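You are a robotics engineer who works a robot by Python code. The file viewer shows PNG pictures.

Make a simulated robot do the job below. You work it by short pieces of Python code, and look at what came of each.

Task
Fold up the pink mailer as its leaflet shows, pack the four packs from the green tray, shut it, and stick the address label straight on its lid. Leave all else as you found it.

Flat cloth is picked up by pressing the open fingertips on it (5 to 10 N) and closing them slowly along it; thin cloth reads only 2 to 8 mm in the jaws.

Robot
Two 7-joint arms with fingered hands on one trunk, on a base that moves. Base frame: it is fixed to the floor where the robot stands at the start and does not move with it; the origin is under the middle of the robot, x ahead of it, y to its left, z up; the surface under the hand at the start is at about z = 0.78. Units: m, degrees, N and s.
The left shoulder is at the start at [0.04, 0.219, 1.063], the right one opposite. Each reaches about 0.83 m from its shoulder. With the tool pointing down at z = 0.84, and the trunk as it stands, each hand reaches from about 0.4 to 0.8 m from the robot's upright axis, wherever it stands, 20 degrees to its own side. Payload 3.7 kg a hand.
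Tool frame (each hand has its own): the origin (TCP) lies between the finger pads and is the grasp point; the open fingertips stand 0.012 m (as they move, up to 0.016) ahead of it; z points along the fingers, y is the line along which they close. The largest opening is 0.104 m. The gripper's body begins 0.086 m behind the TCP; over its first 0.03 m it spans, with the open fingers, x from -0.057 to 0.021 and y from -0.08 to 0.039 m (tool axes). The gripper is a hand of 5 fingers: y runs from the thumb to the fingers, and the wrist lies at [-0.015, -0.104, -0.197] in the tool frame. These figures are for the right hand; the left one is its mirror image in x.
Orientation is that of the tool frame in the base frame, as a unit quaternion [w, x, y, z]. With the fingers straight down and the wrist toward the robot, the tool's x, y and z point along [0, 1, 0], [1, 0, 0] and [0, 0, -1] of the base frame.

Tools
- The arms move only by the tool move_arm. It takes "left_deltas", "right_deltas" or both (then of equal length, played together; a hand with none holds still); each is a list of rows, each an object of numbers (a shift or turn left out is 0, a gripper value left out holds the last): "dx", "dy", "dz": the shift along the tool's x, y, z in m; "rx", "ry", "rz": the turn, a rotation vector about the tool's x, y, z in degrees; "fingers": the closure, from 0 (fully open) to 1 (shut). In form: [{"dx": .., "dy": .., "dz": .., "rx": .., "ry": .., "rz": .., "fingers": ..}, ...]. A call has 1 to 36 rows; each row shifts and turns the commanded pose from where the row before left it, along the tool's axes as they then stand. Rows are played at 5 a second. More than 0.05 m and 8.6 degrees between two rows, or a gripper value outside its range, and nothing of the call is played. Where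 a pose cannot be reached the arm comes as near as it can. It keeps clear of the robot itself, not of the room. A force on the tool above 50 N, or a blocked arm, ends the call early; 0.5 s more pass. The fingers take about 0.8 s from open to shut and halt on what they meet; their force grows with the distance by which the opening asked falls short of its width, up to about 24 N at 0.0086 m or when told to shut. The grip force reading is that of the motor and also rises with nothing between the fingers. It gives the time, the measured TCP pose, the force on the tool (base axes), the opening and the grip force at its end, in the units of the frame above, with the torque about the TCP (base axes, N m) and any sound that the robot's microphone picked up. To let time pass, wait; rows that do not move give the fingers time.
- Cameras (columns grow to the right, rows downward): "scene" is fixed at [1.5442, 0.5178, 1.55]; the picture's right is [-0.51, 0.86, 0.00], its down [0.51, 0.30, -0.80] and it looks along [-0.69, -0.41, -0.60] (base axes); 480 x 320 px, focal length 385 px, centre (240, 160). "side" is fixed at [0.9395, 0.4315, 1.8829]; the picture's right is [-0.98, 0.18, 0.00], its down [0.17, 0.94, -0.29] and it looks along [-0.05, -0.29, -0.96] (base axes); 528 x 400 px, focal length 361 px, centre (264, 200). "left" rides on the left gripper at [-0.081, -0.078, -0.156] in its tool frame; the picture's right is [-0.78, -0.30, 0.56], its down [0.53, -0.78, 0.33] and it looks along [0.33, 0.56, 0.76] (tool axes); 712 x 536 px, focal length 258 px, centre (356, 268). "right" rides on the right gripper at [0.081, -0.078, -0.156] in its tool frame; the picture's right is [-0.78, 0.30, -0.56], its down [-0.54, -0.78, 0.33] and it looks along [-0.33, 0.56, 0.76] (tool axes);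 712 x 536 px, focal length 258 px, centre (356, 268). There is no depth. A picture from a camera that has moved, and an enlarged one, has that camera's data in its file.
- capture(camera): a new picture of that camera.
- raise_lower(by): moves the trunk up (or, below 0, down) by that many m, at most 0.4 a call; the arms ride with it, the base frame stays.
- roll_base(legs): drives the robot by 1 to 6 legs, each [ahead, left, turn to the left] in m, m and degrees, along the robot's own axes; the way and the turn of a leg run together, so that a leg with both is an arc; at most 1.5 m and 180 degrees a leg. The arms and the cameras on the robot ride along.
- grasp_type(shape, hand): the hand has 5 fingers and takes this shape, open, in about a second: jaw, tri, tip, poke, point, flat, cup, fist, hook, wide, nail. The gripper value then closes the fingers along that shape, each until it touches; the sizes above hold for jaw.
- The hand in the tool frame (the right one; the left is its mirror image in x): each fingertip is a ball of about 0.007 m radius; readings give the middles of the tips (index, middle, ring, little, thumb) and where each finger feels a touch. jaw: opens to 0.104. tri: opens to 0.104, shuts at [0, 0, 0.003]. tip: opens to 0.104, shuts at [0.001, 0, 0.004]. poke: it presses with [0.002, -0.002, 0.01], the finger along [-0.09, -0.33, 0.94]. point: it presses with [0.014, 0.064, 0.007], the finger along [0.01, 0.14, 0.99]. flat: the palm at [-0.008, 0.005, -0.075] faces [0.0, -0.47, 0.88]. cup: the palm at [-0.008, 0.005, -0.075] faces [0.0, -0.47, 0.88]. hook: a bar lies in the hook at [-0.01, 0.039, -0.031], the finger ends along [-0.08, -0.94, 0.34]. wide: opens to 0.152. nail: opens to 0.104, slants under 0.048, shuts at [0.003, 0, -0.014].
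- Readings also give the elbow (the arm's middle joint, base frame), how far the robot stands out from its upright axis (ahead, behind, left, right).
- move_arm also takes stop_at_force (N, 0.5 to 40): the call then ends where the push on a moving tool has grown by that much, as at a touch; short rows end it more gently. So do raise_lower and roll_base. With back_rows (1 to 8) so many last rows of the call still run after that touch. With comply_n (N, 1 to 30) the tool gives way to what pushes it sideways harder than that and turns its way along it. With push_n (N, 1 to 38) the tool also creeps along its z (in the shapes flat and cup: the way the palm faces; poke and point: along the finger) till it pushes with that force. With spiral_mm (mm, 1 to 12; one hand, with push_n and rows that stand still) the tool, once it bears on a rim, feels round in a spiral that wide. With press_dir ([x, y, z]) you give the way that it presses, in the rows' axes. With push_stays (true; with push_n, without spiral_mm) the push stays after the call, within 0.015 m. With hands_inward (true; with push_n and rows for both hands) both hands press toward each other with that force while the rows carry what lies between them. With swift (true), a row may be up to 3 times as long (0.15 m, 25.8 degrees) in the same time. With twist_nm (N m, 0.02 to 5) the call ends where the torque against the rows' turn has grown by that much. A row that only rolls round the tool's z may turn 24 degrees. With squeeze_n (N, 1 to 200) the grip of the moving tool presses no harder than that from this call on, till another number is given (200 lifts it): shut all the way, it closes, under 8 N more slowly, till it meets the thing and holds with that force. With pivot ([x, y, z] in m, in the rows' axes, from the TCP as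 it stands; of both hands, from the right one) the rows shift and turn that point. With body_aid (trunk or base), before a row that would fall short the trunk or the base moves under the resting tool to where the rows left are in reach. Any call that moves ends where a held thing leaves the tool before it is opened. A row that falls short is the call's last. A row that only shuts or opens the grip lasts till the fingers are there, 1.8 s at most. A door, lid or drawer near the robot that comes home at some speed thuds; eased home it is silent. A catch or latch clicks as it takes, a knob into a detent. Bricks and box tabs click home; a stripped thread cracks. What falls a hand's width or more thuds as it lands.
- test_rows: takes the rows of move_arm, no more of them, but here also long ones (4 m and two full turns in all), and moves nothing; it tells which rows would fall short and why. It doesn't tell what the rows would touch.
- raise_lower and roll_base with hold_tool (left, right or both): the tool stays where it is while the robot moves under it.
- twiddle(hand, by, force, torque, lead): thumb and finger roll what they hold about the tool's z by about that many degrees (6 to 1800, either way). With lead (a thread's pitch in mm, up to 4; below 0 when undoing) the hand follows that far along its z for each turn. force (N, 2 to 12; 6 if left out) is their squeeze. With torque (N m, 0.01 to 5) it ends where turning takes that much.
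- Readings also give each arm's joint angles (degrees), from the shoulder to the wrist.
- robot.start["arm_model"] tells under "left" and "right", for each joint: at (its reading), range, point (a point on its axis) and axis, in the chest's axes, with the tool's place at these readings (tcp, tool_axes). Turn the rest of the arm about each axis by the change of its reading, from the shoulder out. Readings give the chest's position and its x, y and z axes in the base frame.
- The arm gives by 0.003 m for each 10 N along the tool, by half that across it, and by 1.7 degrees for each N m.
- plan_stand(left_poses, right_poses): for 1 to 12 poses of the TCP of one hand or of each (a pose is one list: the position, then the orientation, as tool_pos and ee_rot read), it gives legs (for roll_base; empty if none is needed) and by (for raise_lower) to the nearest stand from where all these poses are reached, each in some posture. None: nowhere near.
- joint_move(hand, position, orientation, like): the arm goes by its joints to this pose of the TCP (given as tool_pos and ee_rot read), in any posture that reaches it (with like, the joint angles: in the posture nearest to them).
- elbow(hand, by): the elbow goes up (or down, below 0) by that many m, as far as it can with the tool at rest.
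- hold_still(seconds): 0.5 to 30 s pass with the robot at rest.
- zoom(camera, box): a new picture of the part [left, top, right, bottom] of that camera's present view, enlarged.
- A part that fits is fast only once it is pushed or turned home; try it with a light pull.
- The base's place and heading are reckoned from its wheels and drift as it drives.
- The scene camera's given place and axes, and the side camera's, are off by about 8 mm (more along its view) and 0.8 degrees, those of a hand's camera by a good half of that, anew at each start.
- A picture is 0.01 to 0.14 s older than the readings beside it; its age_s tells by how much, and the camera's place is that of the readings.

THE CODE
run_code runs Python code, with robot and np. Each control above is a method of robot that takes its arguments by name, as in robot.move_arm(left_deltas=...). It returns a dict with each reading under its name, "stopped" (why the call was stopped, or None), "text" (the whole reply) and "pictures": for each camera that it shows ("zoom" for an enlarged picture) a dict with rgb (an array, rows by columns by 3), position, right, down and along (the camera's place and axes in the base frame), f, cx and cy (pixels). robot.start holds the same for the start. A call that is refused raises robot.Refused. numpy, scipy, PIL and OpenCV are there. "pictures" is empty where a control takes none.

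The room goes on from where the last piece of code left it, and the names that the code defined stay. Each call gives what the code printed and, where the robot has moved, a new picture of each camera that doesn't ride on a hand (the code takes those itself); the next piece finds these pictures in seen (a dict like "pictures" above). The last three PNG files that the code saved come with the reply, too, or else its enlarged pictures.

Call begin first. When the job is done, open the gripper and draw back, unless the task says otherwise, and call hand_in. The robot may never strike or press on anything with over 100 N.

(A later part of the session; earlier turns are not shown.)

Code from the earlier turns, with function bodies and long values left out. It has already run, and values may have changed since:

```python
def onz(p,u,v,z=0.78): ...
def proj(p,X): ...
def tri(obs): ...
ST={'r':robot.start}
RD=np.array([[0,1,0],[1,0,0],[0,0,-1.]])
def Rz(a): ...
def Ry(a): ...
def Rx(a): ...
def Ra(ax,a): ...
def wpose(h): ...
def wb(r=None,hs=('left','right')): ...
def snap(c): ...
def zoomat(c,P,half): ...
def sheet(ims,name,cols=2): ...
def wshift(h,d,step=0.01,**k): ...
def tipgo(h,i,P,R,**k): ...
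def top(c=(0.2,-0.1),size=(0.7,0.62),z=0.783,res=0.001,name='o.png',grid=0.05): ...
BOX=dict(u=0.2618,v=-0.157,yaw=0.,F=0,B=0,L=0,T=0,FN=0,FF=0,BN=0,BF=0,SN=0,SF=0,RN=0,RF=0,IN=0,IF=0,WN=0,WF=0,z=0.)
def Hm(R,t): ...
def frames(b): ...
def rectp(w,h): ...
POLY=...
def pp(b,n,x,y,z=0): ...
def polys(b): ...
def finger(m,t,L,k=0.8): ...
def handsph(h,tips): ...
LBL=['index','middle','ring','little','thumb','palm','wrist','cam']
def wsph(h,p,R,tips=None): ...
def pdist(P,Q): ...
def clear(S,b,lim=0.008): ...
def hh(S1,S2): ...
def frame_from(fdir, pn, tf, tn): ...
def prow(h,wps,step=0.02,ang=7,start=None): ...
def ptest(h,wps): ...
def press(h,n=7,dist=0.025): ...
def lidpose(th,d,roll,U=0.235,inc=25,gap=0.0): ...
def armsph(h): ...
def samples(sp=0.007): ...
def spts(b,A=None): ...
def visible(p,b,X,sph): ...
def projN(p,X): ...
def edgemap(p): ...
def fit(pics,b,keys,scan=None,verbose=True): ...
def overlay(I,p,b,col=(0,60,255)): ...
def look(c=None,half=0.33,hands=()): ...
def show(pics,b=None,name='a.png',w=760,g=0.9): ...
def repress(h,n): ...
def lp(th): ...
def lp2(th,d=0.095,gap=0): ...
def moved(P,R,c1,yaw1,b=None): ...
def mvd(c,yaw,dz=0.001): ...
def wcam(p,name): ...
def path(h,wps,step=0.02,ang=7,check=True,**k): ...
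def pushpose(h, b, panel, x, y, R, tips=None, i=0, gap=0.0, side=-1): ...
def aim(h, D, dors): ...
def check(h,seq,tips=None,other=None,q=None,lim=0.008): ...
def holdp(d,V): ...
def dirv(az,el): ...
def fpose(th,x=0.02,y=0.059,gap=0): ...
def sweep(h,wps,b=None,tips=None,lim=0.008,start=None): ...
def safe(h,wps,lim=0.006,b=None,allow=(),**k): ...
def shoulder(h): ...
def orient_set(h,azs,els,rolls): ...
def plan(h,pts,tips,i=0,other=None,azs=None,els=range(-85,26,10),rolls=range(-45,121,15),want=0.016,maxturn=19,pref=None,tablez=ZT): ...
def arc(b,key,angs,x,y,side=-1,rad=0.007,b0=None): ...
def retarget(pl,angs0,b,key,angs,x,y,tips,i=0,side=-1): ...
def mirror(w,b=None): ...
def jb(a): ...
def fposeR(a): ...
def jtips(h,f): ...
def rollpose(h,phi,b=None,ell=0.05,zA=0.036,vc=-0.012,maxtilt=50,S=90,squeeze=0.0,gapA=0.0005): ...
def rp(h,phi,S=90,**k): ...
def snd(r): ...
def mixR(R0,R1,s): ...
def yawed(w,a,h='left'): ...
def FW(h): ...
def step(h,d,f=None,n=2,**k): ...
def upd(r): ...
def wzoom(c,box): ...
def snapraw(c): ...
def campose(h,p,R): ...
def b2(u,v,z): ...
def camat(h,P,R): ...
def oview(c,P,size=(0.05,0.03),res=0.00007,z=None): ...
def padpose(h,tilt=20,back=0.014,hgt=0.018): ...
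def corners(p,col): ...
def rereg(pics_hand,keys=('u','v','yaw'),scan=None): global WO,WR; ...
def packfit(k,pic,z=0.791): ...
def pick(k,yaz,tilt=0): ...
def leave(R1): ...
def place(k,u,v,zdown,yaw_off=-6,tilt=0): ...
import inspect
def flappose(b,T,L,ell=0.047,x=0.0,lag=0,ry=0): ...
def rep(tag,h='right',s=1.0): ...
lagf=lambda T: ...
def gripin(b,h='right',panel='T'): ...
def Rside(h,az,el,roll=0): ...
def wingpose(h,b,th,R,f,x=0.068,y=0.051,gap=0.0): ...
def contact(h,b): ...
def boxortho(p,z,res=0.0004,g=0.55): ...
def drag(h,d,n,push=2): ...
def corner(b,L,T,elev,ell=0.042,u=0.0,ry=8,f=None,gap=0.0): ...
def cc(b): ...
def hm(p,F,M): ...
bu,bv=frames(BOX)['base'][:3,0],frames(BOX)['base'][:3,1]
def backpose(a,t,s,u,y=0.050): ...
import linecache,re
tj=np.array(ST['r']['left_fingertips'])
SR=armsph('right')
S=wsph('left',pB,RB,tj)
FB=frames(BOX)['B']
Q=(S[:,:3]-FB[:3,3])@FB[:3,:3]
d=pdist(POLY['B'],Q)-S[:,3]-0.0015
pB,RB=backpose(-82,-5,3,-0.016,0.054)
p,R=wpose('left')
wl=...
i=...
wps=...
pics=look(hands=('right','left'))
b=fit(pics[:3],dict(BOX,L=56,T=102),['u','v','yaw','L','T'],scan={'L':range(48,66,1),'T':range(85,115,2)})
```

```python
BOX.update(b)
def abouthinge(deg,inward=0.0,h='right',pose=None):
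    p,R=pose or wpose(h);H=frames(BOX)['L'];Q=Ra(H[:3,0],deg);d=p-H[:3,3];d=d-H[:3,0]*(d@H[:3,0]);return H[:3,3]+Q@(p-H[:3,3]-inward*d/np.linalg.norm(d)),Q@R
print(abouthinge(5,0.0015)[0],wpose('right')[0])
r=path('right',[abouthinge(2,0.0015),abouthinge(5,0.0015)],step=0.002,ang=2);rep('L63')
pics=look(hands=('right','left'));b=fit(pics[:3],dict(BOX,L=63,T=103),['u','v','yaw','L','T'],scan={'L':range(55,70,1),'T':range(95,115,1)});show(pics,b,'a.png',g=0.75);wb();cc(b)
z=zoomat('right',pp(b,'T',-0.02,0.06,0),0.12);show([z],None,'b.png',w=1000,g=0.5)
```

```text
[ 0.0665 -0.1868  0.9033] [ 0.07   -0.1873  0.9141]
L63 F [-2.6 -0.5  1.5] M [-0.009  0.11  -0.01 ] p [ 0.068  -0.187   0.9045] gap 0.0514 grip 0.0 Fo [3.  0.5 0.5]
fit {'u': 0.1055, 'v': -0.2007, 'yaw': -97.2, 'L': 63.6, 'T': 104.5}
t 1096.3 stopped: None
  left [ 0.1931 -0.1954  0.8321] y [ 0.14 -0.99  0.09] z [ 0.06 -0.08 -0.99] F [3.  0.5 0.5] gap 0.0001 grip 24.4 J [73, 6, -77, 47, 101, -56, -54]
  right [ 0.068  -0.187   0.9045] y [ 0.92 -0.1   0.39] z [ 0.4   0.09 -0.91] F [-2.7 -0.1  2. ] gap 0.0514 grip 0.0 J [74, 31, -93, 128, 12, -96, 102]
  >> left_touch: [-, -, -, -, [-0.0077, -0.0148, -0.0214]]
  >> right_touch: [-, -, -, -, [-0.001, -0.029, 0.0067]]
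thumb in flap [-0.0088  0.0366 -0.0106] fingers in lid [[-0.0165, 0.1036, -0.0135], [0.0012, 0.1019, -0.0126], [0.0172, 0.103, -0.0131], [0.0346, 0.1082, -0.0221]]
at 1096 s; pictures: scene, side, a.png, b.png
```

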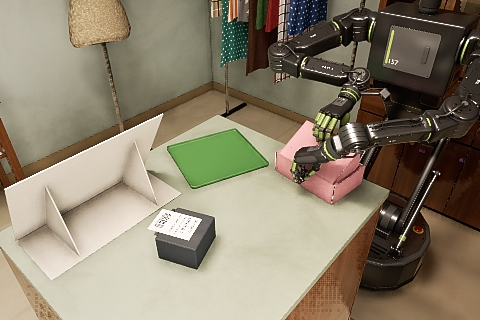

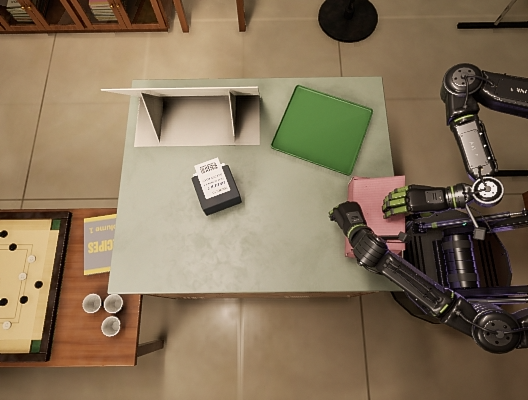

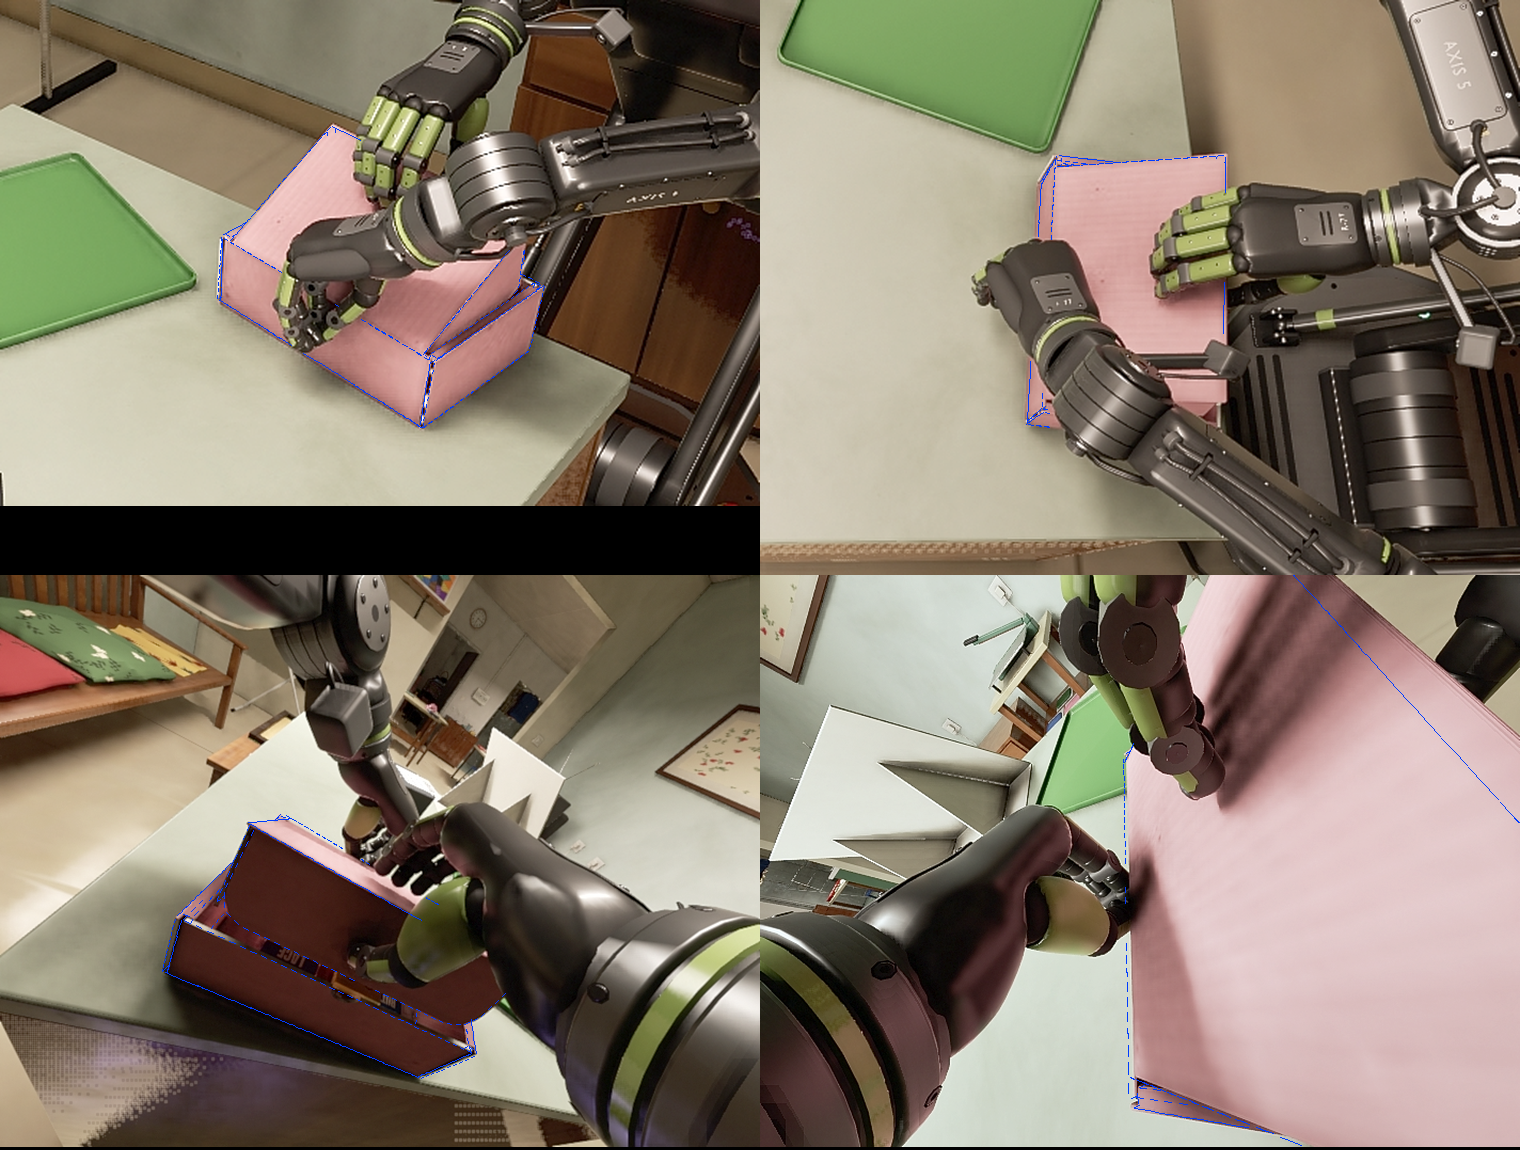

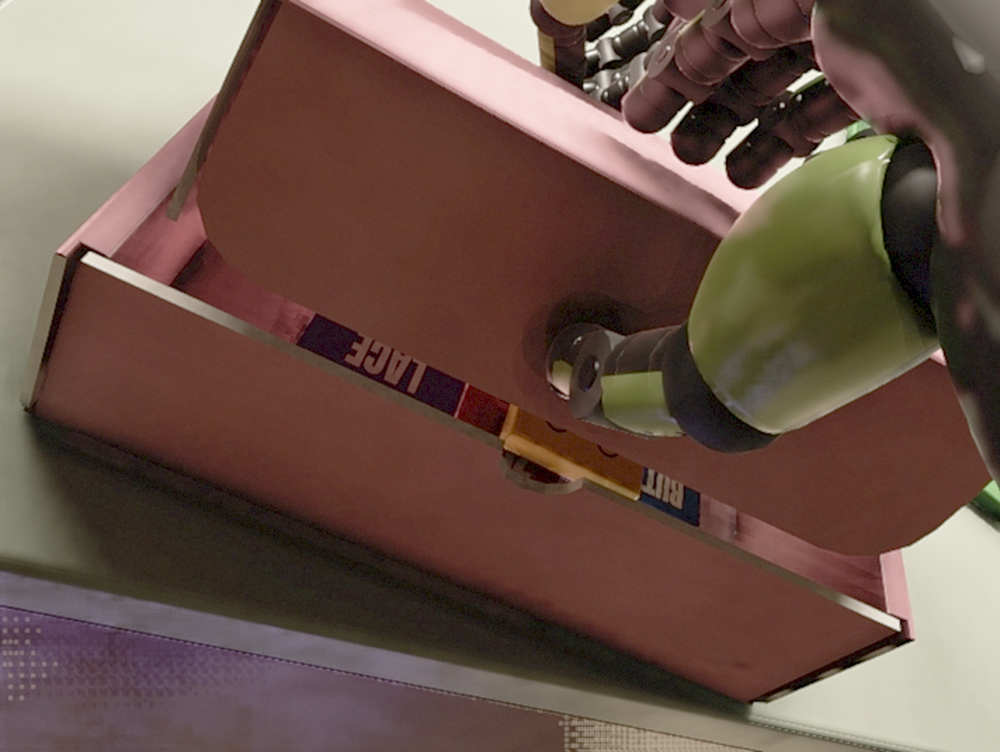

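```python
BOX.update(b)
p,R=abouthinge(5.0,0.0);t=np.array(ST['r']['right_fingertips'][4]);H=frames(BOX)['L'];R2=Ra(H[:3,0],-4)@R;p2=p+R@t-R2@t
r=path('right',[(p2,R2)],step=0.002,ang=2,stop_at_force=8);rep('L68')
pics=look(hands=('right','left'));b=fit(pics[:3],dict(BOX,L=68,T=103),['u','v','yaw','L','T'],scan={'L':range(60,75,1),'T':range(95,115,1)});wb();cc(b)
z=zoomat('right',pp(b,'T',-0.02,0.06,0),0.12);show([z],None,'b.png',w=1000,g=0.5)
```

```text
L68 F [-3.1  0.2  1.7] M [-0.012  0.069  0.   ] p [ 0.0653 -0.187   0.8907] gap 0.0513 grip 0.1 Fo [1.8 0.2 0.6]
fit {'u': 0.1056, 'v': -0.2009, 'yaw': -97.2, 'L': 68.2, 'T': 103.6}
t 1099.1 stopped: None
  left [ 0.1931 -0.1954  0.8321] y [ 0.14 -0.99  0.09] z [ 0.06 -0.08 -0.99] F [1.8 0.2 0.6] gap 0.0001 grip 23.6 J [73, 6, -77, 47, 101, -56, -54]
  right [ 0.0653 -0.187   0.8907] y [ 0.91 -0.1   0.4 ] z [ 0.41  0.09 -0.91] F [-3.7  0.1  0.2] gap 0.0513 grip 0.1 J [72, 31, -96, 128, 8, -95, 104]
  >> left_touch: [-, -, -, -, [-0.0087, -0.0152, -0.0218]]
  >> right_touch: [-, -, -, -, [-0.0002, -0.0289, 0.0048]]
thumb in flap [-0.0091  0.039  -0.0105] fingers in lid [[-0.0164, 0.0995, -0.0084], [0.0013, 0.0978, -0.0075], [0.0173, 0.0989, -0.0079], [0.0347, 0.1034, -0.0173]]
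at 1099 s; pictures: scene, side, b.png
```

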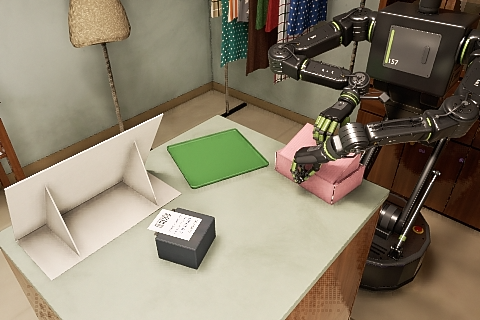

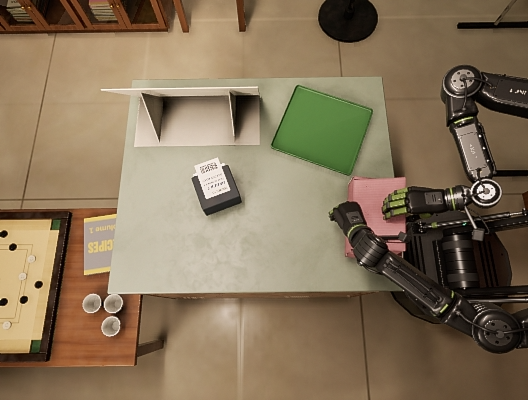

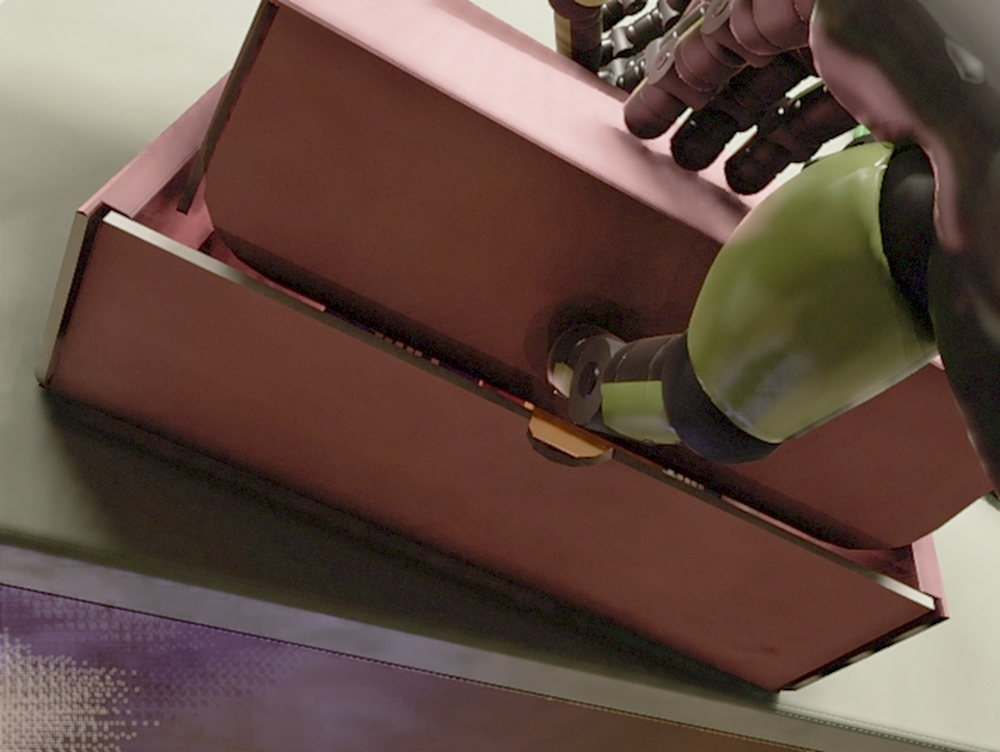

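```python
BOX.update(b)
tm=np.array(ST['r']['right_fingertips'][1])
def lidpose(L,el,x=0.099,u=0.001,zz=-0.0062,ry=5):
    R=Rz(BOX['yaw']+90)@RD@Rx(-el)@Ry(ry);return pp(dict(BOX,L=L),'L',u,x,zz)-R@tm,R
wps=[lidpose(69.3,20,ry=8),lidpose(71,14,ry=7),lidpose(73,7),lidpose(75,0),lidpose(78,-6)]
print(sweep('right',wps,lim=-1))
r=path('right',wps,step=0.003,ang=2.5);p,F,M=rep('L78',s=1.5)
pics=look(hands=('right','left'));b=fit(pics[:3],dict(BOX,L=78,T=95),['u','v','yaw','L','T'],scan={'L':range(68,85,1),'T':range(85,115,1)});wb();cc(b)
z=zoomat('right',pp(b,'T',-0.02,0.03,0),0.14);show([z,pics[0]],None,'b.png',w=760,g=0.6)
```

```text
({}, 'index-cam:43')
L78 F [-0.2 -0.4  1.8] M [-0.069 -0.012  0.01 ] p [ 0.0583 -0.1847  0.8903] gap 0.0523 grip 0.0 Fo [0.1 0.  0.1]
fit {'u': 0.1011, 'v': -0.201, 'yaw': -96.9, 'L': 79.7, 'T': 111.6}
t 1103.8 stopped: None
  left [ 0.1928 -0.1957  0.8319] y [ 0.14 -0.99  0.09] z [ 0.06 -0.08 -0.99] F [0.1 0.  0.1] gap 0.0001 grip 24.1 J [73, 6, -77, 48, 100, -56, -54]
  right [ 0.0583 -0.1847  0.8903] y [ 0.99 -0.13 -0.1 ] z [-0.09  0.1  -0.99] F [0.3 0.6 0.7] gap 0.0523 grip 0.0 J [76, 29, -81, 115, 48, -93, 91]
  >> right_touch: [-, [-0.0155, 0.0328, 0.0123], -, -, -]
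thumb in flap [-0.0116 -0.0099 -0.0129] fingers in lid [[-0.0178, 0.0939, -0.0104], [-0.0001, 0.0931, -0.0097], [0.016, 0.0947, -0.0114], [0.0329, 0.0925, -0.0224]]
at 1104 s; pictures: scene, side, b.png
```

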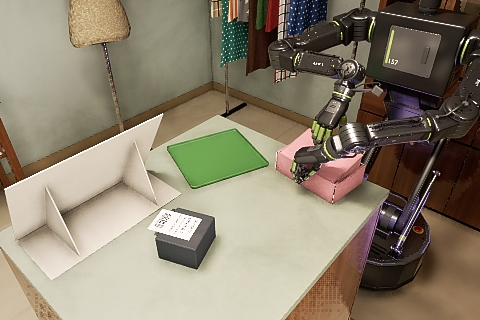

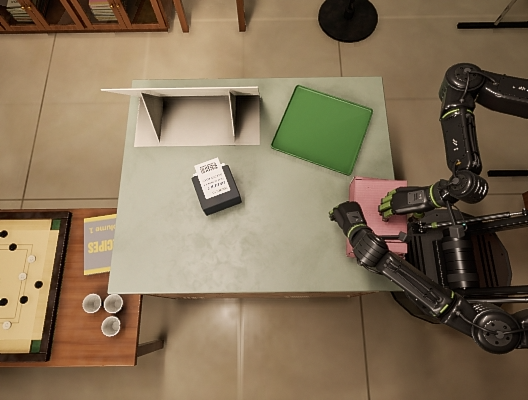

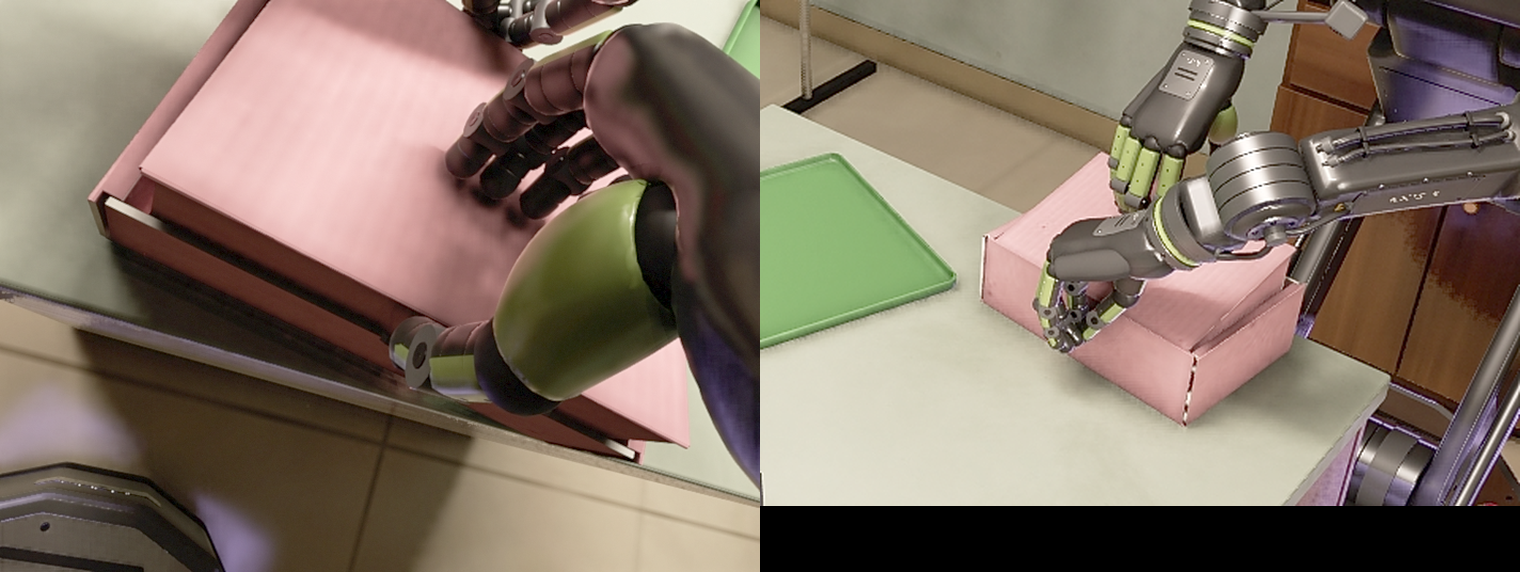

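```python
p,R=wpose('left')
r=path('left',[(p+0.012*bv,R),(p+0.012*bv-0.12*bu+[0,0,0.02],R),(np.array([0.13,0.03,0.90]),mixR(R,Rz(-60)@RD@Rx(-15),1.0))],step=0.02)
pics=look(hands=('right','left'));b=fit(pics,dict(BOX,L=79,T=95),['u','v','yaw','L'],scan={'L':range(68,85,1)});BOX.update(b);cc(b)
for L in(83,86,88,90):
    r=path('right',[lidpose(L,-8,x=0.096,zz=-0.007)],step=0.002,ang=2.5,stop_at_force=8);p,F,M=rep(f'L{L}',s=1.0)
    if F[2]>7: break
pics=look(hands=('right','left'));b=fit(pics,dict(BOX,L=89,T=88),['u','v','yaw','L'],scan={'L':range(80,96,1)});wb();cc(b);show(pics,b,'a.png',g=0.75)
```

```text
fit {'u': 0.1004, 'v': -0.2005, 'yaw': -97.2, 'L': 78.3}
thumb in flap [-0.0122 -0.0025 -0.0151] fingers in lid [[-0.0187, 0.0936, -0.0086], [-0.0013, 0.0934, -0.0072], [0.015, 0.0943, -0.0097], [0.0319, 0.0923, -0.0207]]
L83 F [1.5 0.5 2.7] M [-0.043 -0.099  0.03 ] p [ 0.0552 -0.1828  0.8866] gap 0.0519 grip 0.0 Fo [ 0.   0.4 -0.2]
L86 F [0.1 0.8 2. ] M [ 0.015 -0.028  0.06 ] p [ 0.0523 -0.1866  0.8787] gap 0.0515 grip 0.1 Fo [-0.2 -0.  -0.3]
L88 F [-0.4 -0.5  2.2] M [-0.054 -0.04   0.   ] p [ 0.052  -0.1849  0.875 ] gap 0.0522 grip 0.0 Fo [0.5 0.1 0.3]
L90 F [-0.1  0.1 -0.2] M [ 0.043 -0.013  0.01 ] p [ 0.0515 -0.1838  0.8722] gap 0.0522 grip 0.1 Fo [ 0.1  0.1 -0.1]
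fit {'u': 0.1018, 'v': -0.2006, 'yaw': -97.0, 'L': 90.7}
t 1116.7 stopped: None
  left [0.1317 0.0309 0.9009] y [ 0.48 -0.84  0.26] z [ 0.13 -0.22 -0.97] F [ 0.1  0.1 -0.1] gap 0.0001 grip 23.6 J [66, 54, -69, 95, 102, -46, -33]
  right [ 0.0515 -0.1838  0.8722] y [ 0.98 -0.13 -0.14] z [-0.12  0.11 -0.99] F [-0.8  0.1  1.3] gap 0.0522 grip 0.1 J [74, 30, -82, 115, 48, -90, 91]
thumb in flap [-0.011  -0.0174 -0.0196] fingers in lid [[-0.0172, 0.0976, -0.0087], [0.0002, 0.0981, -0.0089], [0.0165, 0.0981, -0.0097], [0.0335, 0.0936, -0.0198]]
at 1117 s; pictures: scene, side, a.png
```

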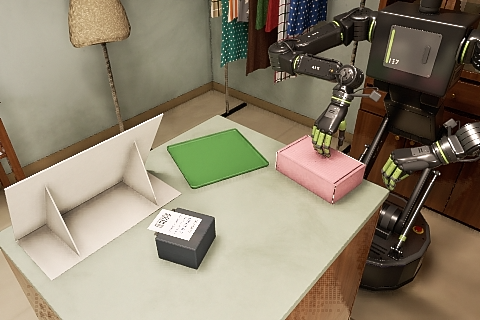

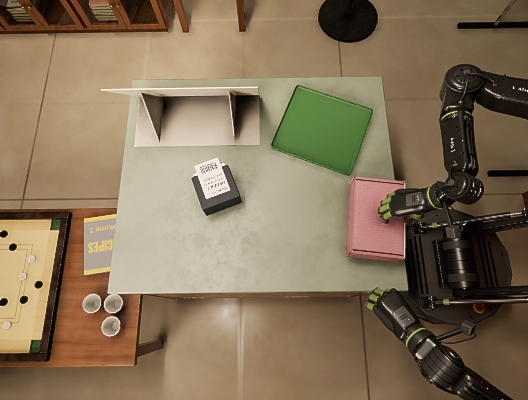

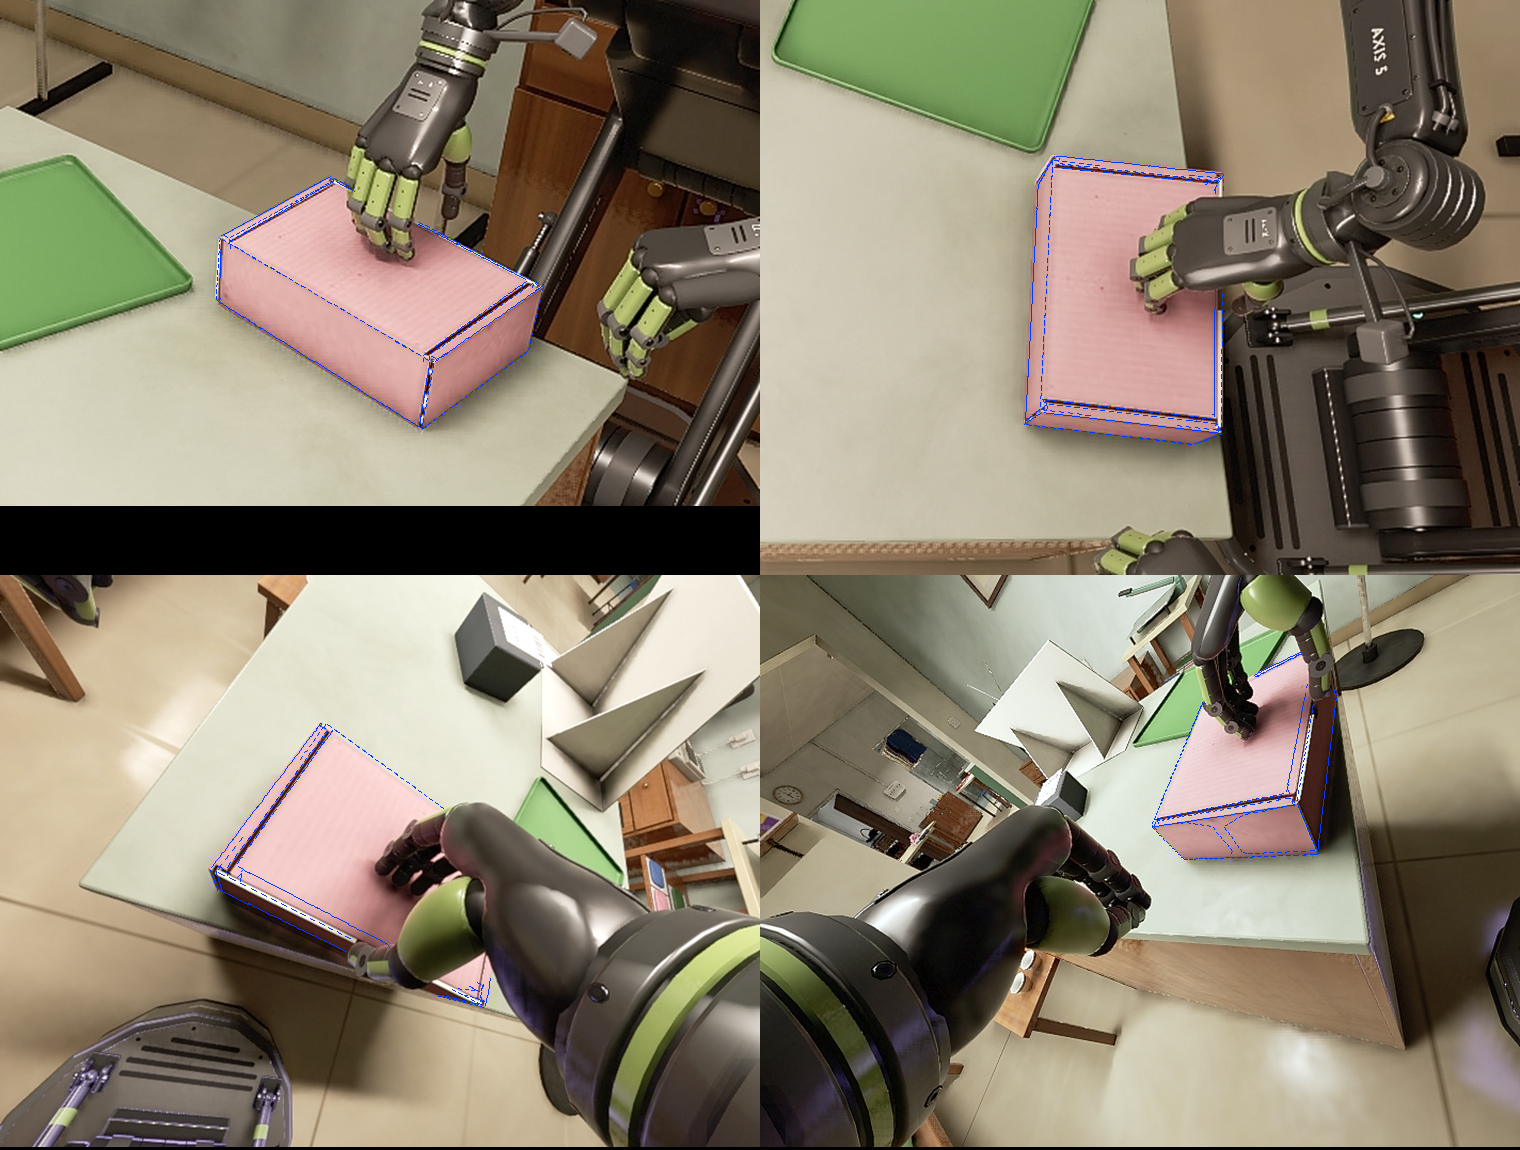

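```python
BOX.update(b);BOX['T']=88
r=wshift('right',[0,0,-0.008],step=0.001,stop_at_force=4.5);rep('home');wb(None,('right',))
pics=look(hands=('right','left'));b=fit(pics,BOX,['u','v','yaw','L']);cc(b)
r=wshift('right',[0,0,0.04],step=0.008)
p,R=wpose('right');r=path('right',[(p+[0.0,-0.14,0.05],Rz(20)@RD@Rx(-5))],step=0.03)
for s in(0.5,20):
    r=upd(robot.hold_still(seconds=s));pics=look(hands=('right','left'));b=fit(pics,b,['u','v','yaw','L'])
show(pics,None,'a.png',g=0.85);BOX.update(b)
```

```text
home F [0.7 0.2 2.6] M [-0.045 -0.089  0.01 ] p [ 0.0504 -0.1838  0.8671] gap 0.0519 grip 0.2 Fo [0.1 0.9 0.1]
t 1119.9 stopped: None
  right [ 0.0504 -0.1838  0.8671] y [ 0.98 -0.13 -0.14] z [-0.12  0.11 -0.99] F [1.  0.9 2.5] gap 0.0519 grip 0.2 J [74, 30, -82, 114, 48, -90, 91]
  >> right_touch: [-, [-0.0156, 0.0326, 0.0118], -, -, -]
fit {'u': 0.1008, 'v': -0.2007, 'yaw': -96.9, 'L': 93.5}
thumb in flap [-0.0112 -0.0205 -0.0188] fingers in lid [[-0.0174, 0.0973, -0.0083], [0.0004, 0.0978, -0.0076], [0.0164, 0.0978, -0.0095], [0.0333, 0.0927, -0.0194]]
fit {'u': 0.1007, 'v': -0.2004, 'yaw': -97.2, 'L': 93.9}
fit {'u': 0.1007, 'v': -0.2005, 'yaw': -97.2, 'L': 93.9}
at 1144 s; pictures: scene, side, a.png
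```

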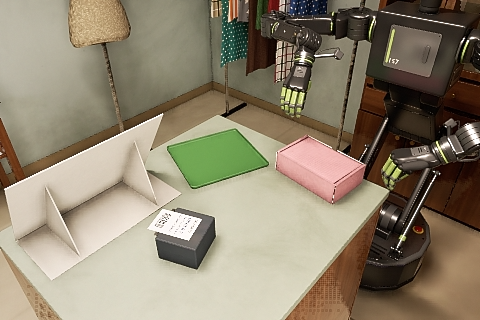

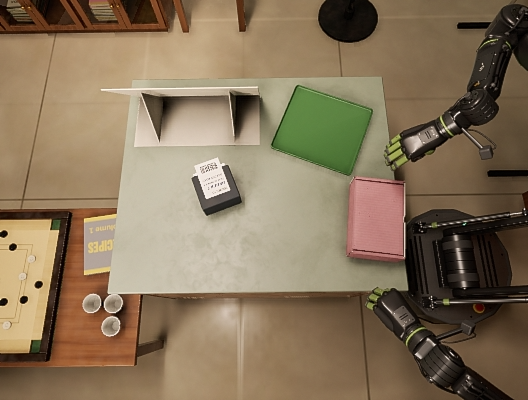

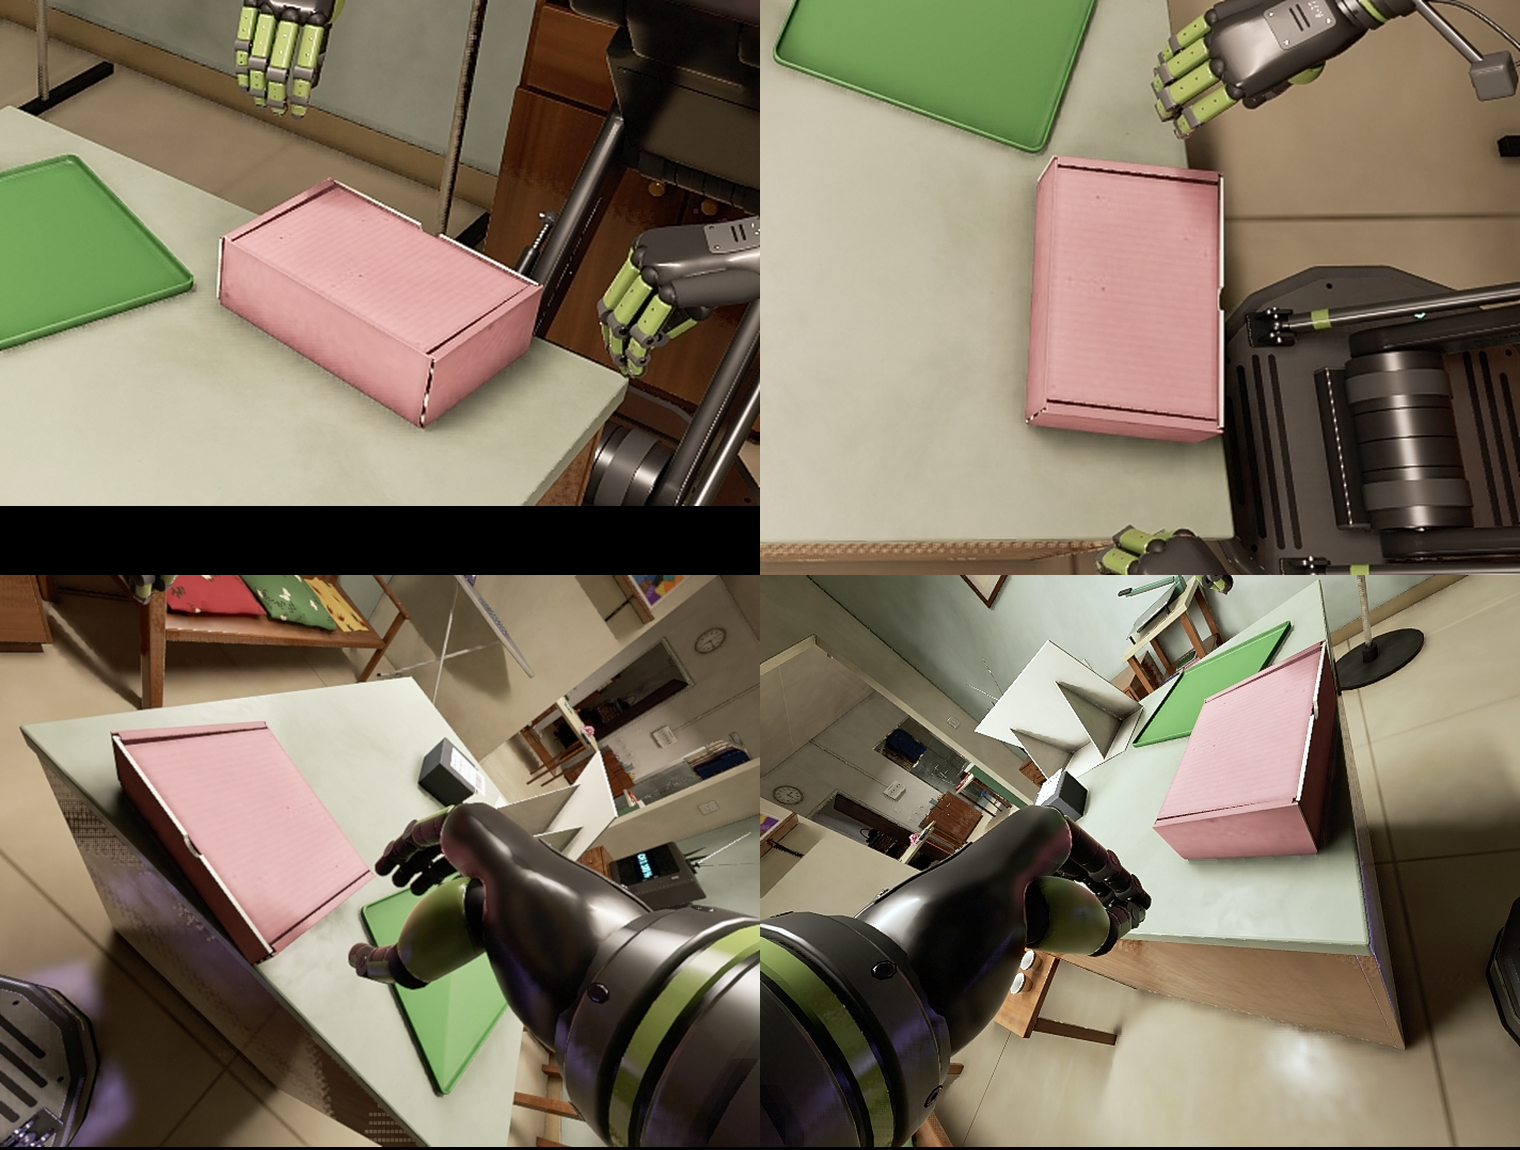

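```python
C=np.array([0.56,-0.34,0.84])
LP=[zoomat('scene',C,0.10),zoomat('side',C,0.11),zoomat('right',C,0.12),zoomat('left',C,0.12)]
show(LP,None,'a.png',g=1.0)
for p in LP: print(p['position'] if 'position' in p else p.keys(),p['rgb'].shape,p['f'])
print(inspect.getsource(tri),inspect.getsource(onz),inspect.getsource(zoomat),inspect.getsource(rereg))
```

```text
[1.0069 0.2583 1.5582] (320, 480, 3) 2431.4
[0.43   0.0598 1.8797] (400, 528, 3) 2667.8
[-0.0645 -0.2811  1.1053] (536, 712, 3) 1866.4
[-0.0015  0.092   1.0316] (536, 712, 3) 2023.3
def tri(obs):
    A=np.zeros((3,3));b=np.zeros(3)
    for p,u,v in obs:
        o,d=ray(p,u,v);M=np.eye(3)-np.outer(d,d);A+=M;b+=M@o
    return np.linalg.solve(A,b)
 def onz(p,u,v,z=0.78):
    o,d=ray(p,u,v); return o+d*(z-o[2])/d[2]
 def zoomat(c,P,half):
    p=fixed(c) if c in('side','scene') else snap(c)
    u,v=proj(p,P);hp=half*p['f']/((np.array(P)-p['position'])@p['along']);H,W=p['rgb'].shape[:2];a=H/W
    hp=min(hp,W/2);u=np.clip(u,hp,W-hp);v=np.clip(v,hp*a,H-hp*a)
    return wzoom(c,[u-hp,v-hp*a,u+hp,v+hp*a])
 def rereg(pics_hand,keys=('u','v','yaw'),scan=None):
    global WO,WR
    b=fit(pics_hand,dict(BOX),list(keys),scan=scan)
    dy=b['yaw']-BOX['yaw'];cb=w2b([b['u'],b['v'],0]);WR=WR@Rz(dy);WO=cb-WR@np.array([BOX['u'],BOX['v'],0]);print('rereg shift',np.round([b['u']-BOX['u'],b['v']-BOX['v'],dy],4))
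at 1144 s; pictures: a.png
```

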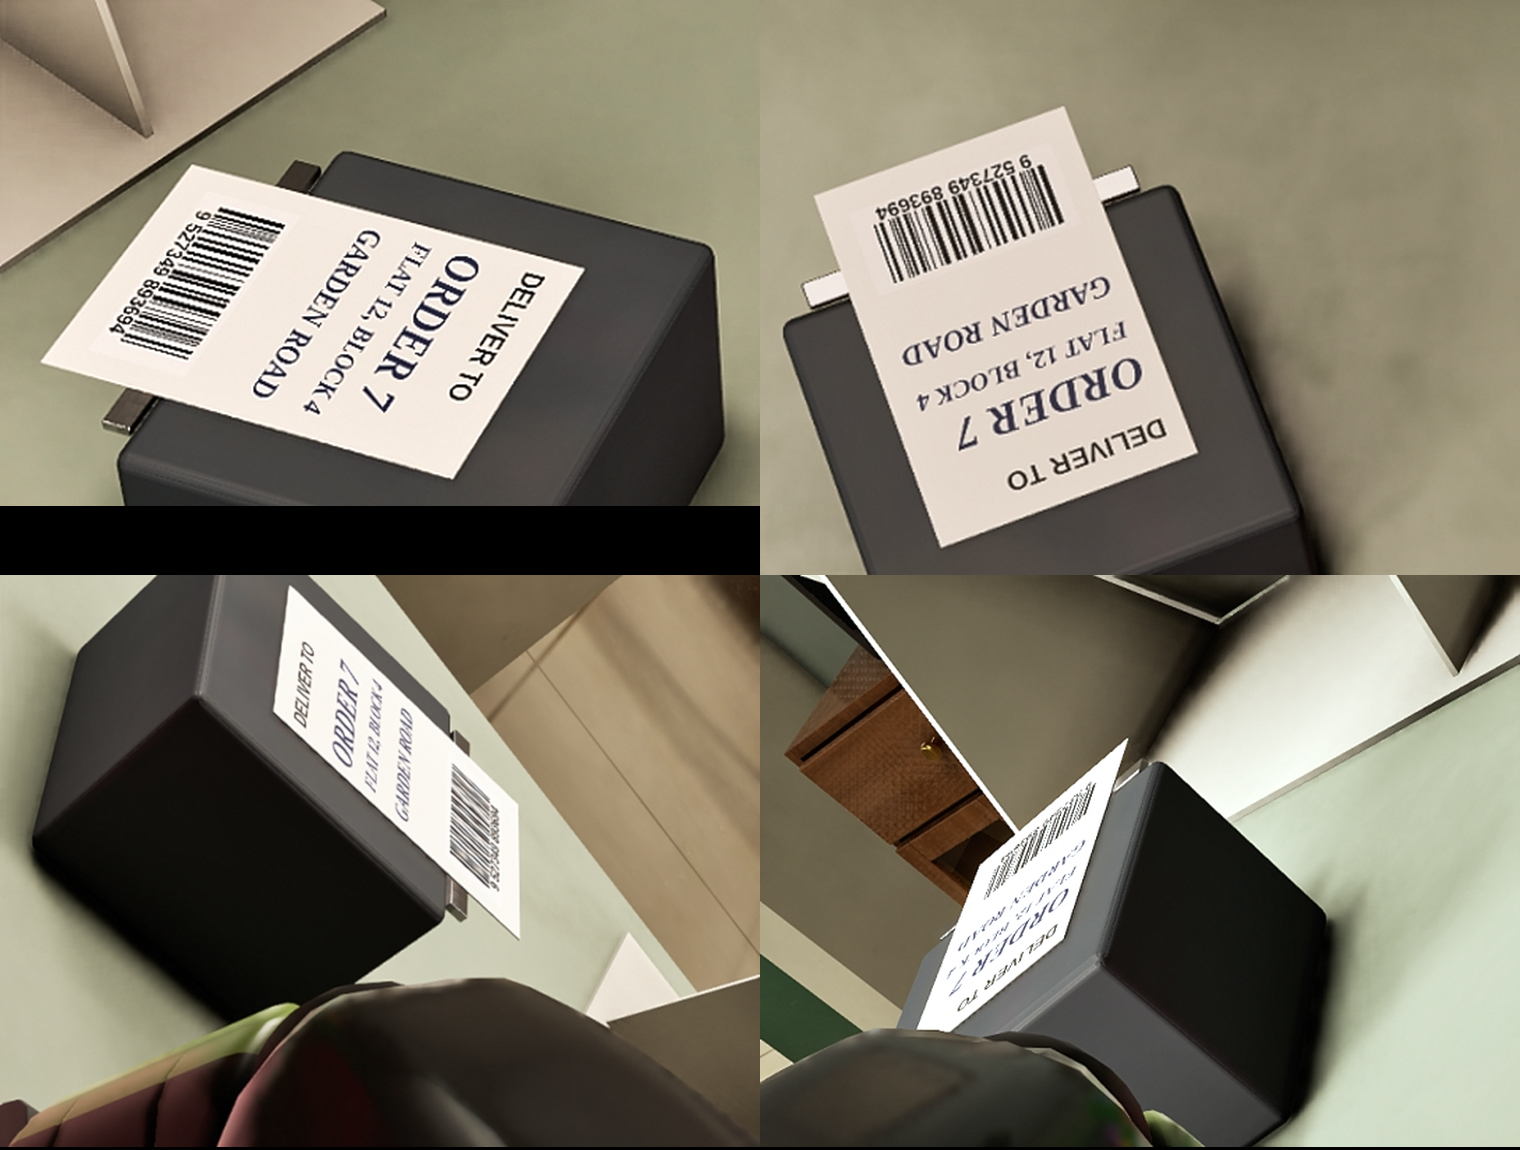

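```python
sc=[480/760,528/760,712/760,712/760]
def T_(*o): 
    obs=[(LP[i],u*sc[i],v*sc[i]) for i,u,v in o];X=tri(obs);return X,[np.round(np.array(proj(p,X))-[u,v],1).tolist() for p,u,v in obs]
LAB={}
for n,o in dict(A=[(0,192,165),(1,304,106)],B=[(0,41,362),(1,54,194)],C=[(0,453,479),(1,181,547)],D=[(0,585,268),(1,438,453)],
  Ar=[(0,192,165),(1,304,106),(2,520,364),(3,368,163)],Dr=[(0,585,268),(1,438,453),(2,273,136),(3,276,412)],
  dA=[(0,343,152),(1,415,186)],dB=[(0,117,458),(1,23,322)],dD=[(0,712,245),(1,540,515)],bar1=[(0,297,160),(1,370,166)],bar2=[(0,104,420),(1,43,283)],bar3=[(0,320,166),(1,380,190)]).items():
    X,e=T_(*o);LAB[n]=X;print(n,X.round(4),e)
for a,b_ in('AB','BC','CD','DA'): d=LAB[b_]-LAB[a];print(a,b_,np.linalg.norm(d).round(4),np.degrees(np.arctan2(d[1],d[0])).round(1),d[2].round(4))
pz=[zoomat('scene',[0.62,-0.55,0.88],0.36),zoomat('side',[0.62,-0.52,0.88],0.33)];show(pz,None,'a.png',g=1.0)
```

```text
A [ 0.581  -0.3892  0.8567] [[-1.7, -0.7], [1.0, 1.6]]
B [ 0.6518 -0.3621  0.8569] [[-2.4, -1.0], [1.3, 2.1]]
C [ 0.6107 -0.2557  0.8573] [[-2.0, -0.8], [1.0, 1.8]]
D [ 0.5397 -0.2831  0.8571] [[-1.6, -0.6], [0.8, 1.5]]
Ar [ 0.5803 -0.3901  0.8542] [[-1.1, 1.8], [3.5, 2.1], [9.0, -2.1], [2.9, 3.9]]
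Dr [ 0.5422 -0.2797  0.8542] [[0.3, 11.7], [-4.8, 11.7], [4.8, -14.5], [19.2, -29.7]]
dA [ 0.5488 -0.366   0.8528] [[-1.0, -0.4], [0.5, 0.9]]
dB [ 0.6589 -0.3235  0.8557] [[-2.2, -0.9], [1.2, 1.9]]
dD [ 0.511  -0.2654  0.8553] [[-0.9, -0.3], [0.4, 0.8]]
bar1 [ 0.5613 -0.3703  0.8563] [[-2.1, -0.9], [1.2, 2.0]]
bar2 [ 0.6536 -0.3349  0.8566] [[-2.2, -0.9], [1.2, 2.0]]
bar3 [ 0.5585 -0.3635  0.8561] [[-0.8, -0.3], [0.5, 0.8]]
A B 0.0759 21.0 0.0002
B C 0.1141 111.1 0.0004
C D 0.0761 -158.9 -0.0002
D A 0.1139 -68.8 -0.0004
at 1144 s; pictures: a.png
```

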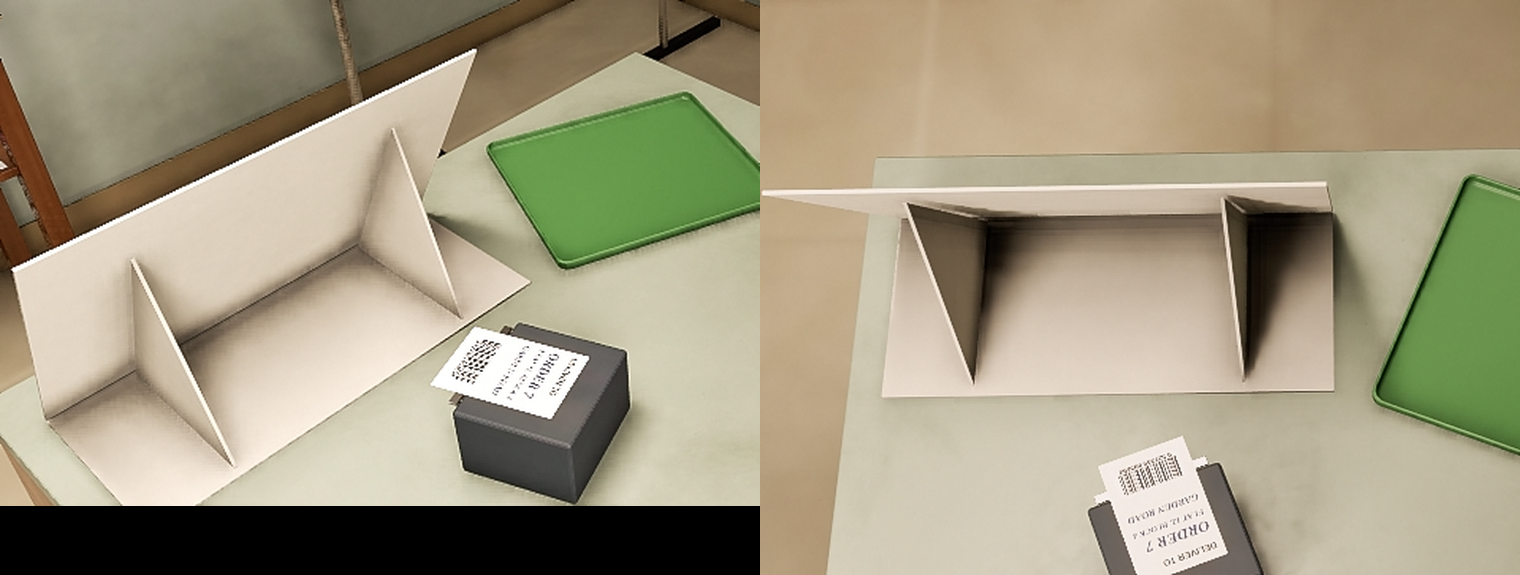

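```python
import os,glob
print([(f,os.path.getsize(f)//1000) for f in glob.glob('*.png')])
def T2(*o):
    obs=[(pz[i],u*sc[i],v*sc[i]) for i,u,v in o];X=tri(obs);return X,[np.round(np.array(proj(p,X))-[u,v],1).tolist() for p,u,v in obs]
ST_={}
for n,o in dict(topN=[(0,476,50),(1,566,183)],topF=[(0,13,268),(1,3,192)],g1top=[(0,394,128),(1,465,197)],g1bot=[(0,460,317),(1,484,381)],g1in=[(0,360,245),(1,488,213)],g2top=[(0,134,259),(1,147,204)],g2bot=[(0,234,466),(1,214,384)],baseN=[(0,530,283),(1,573,390)],baseF=[(0,47,420),(1,141,219)]).items():
    X,e=T2(*o);ST_[n]=X;print(n,X.round(3),e)
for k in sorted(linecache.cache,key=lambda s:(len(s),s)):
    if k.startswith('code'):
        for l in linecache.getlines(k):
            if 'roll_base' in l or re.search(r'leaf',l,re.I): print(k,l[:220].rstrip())
```

```text
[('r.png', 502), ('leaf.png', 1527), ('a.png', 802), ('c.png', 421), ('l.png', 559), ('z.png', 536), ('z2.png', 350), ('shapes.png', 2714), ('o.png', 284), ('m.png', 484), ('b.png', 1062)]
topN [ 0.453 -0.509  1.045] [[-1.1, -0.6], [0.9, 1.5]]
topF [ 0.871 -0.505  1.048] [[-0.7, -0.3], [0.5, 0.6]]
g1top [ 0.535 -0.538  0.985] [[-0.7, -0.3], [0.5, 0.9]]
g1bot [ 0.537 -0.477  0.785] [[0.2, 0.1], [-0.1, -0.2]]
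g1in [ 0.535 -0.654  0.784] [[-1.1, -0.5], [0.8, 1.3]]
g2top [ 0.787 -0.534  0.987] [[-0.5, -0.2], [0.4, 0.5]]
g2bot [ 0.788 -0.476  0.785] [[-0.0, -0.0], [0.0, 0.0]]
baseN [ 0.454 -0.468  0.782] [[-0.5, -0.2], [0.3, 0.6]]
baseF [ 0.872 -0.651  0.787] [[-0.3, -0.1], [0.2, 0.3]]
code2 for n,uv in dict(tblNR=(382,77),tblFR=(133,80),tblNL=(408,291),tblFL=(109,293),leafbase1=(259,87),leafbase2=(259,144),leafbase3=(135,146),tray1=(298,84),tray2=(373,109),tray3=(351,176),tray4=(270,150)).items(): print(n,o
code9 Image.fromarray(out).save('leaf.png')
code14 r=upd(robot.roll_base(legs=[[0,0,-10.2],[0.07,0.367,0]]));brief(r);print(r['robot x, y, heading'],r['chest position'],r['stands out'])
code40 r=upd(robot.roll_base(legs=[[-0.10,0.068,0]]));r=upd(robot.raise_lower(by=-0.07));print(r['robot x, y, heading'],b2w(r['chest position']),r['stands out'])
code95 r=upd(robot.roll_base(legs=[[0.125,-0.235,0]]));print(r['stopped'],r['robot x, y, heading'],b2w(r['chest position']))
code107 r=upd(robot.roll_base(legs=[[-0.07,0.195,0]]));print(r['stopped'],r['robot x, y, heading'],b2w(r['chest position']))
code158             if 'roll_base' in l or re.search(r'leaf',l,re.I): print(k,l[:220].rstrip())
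at 1144 s; pictures: none, as the robot has not moved
```

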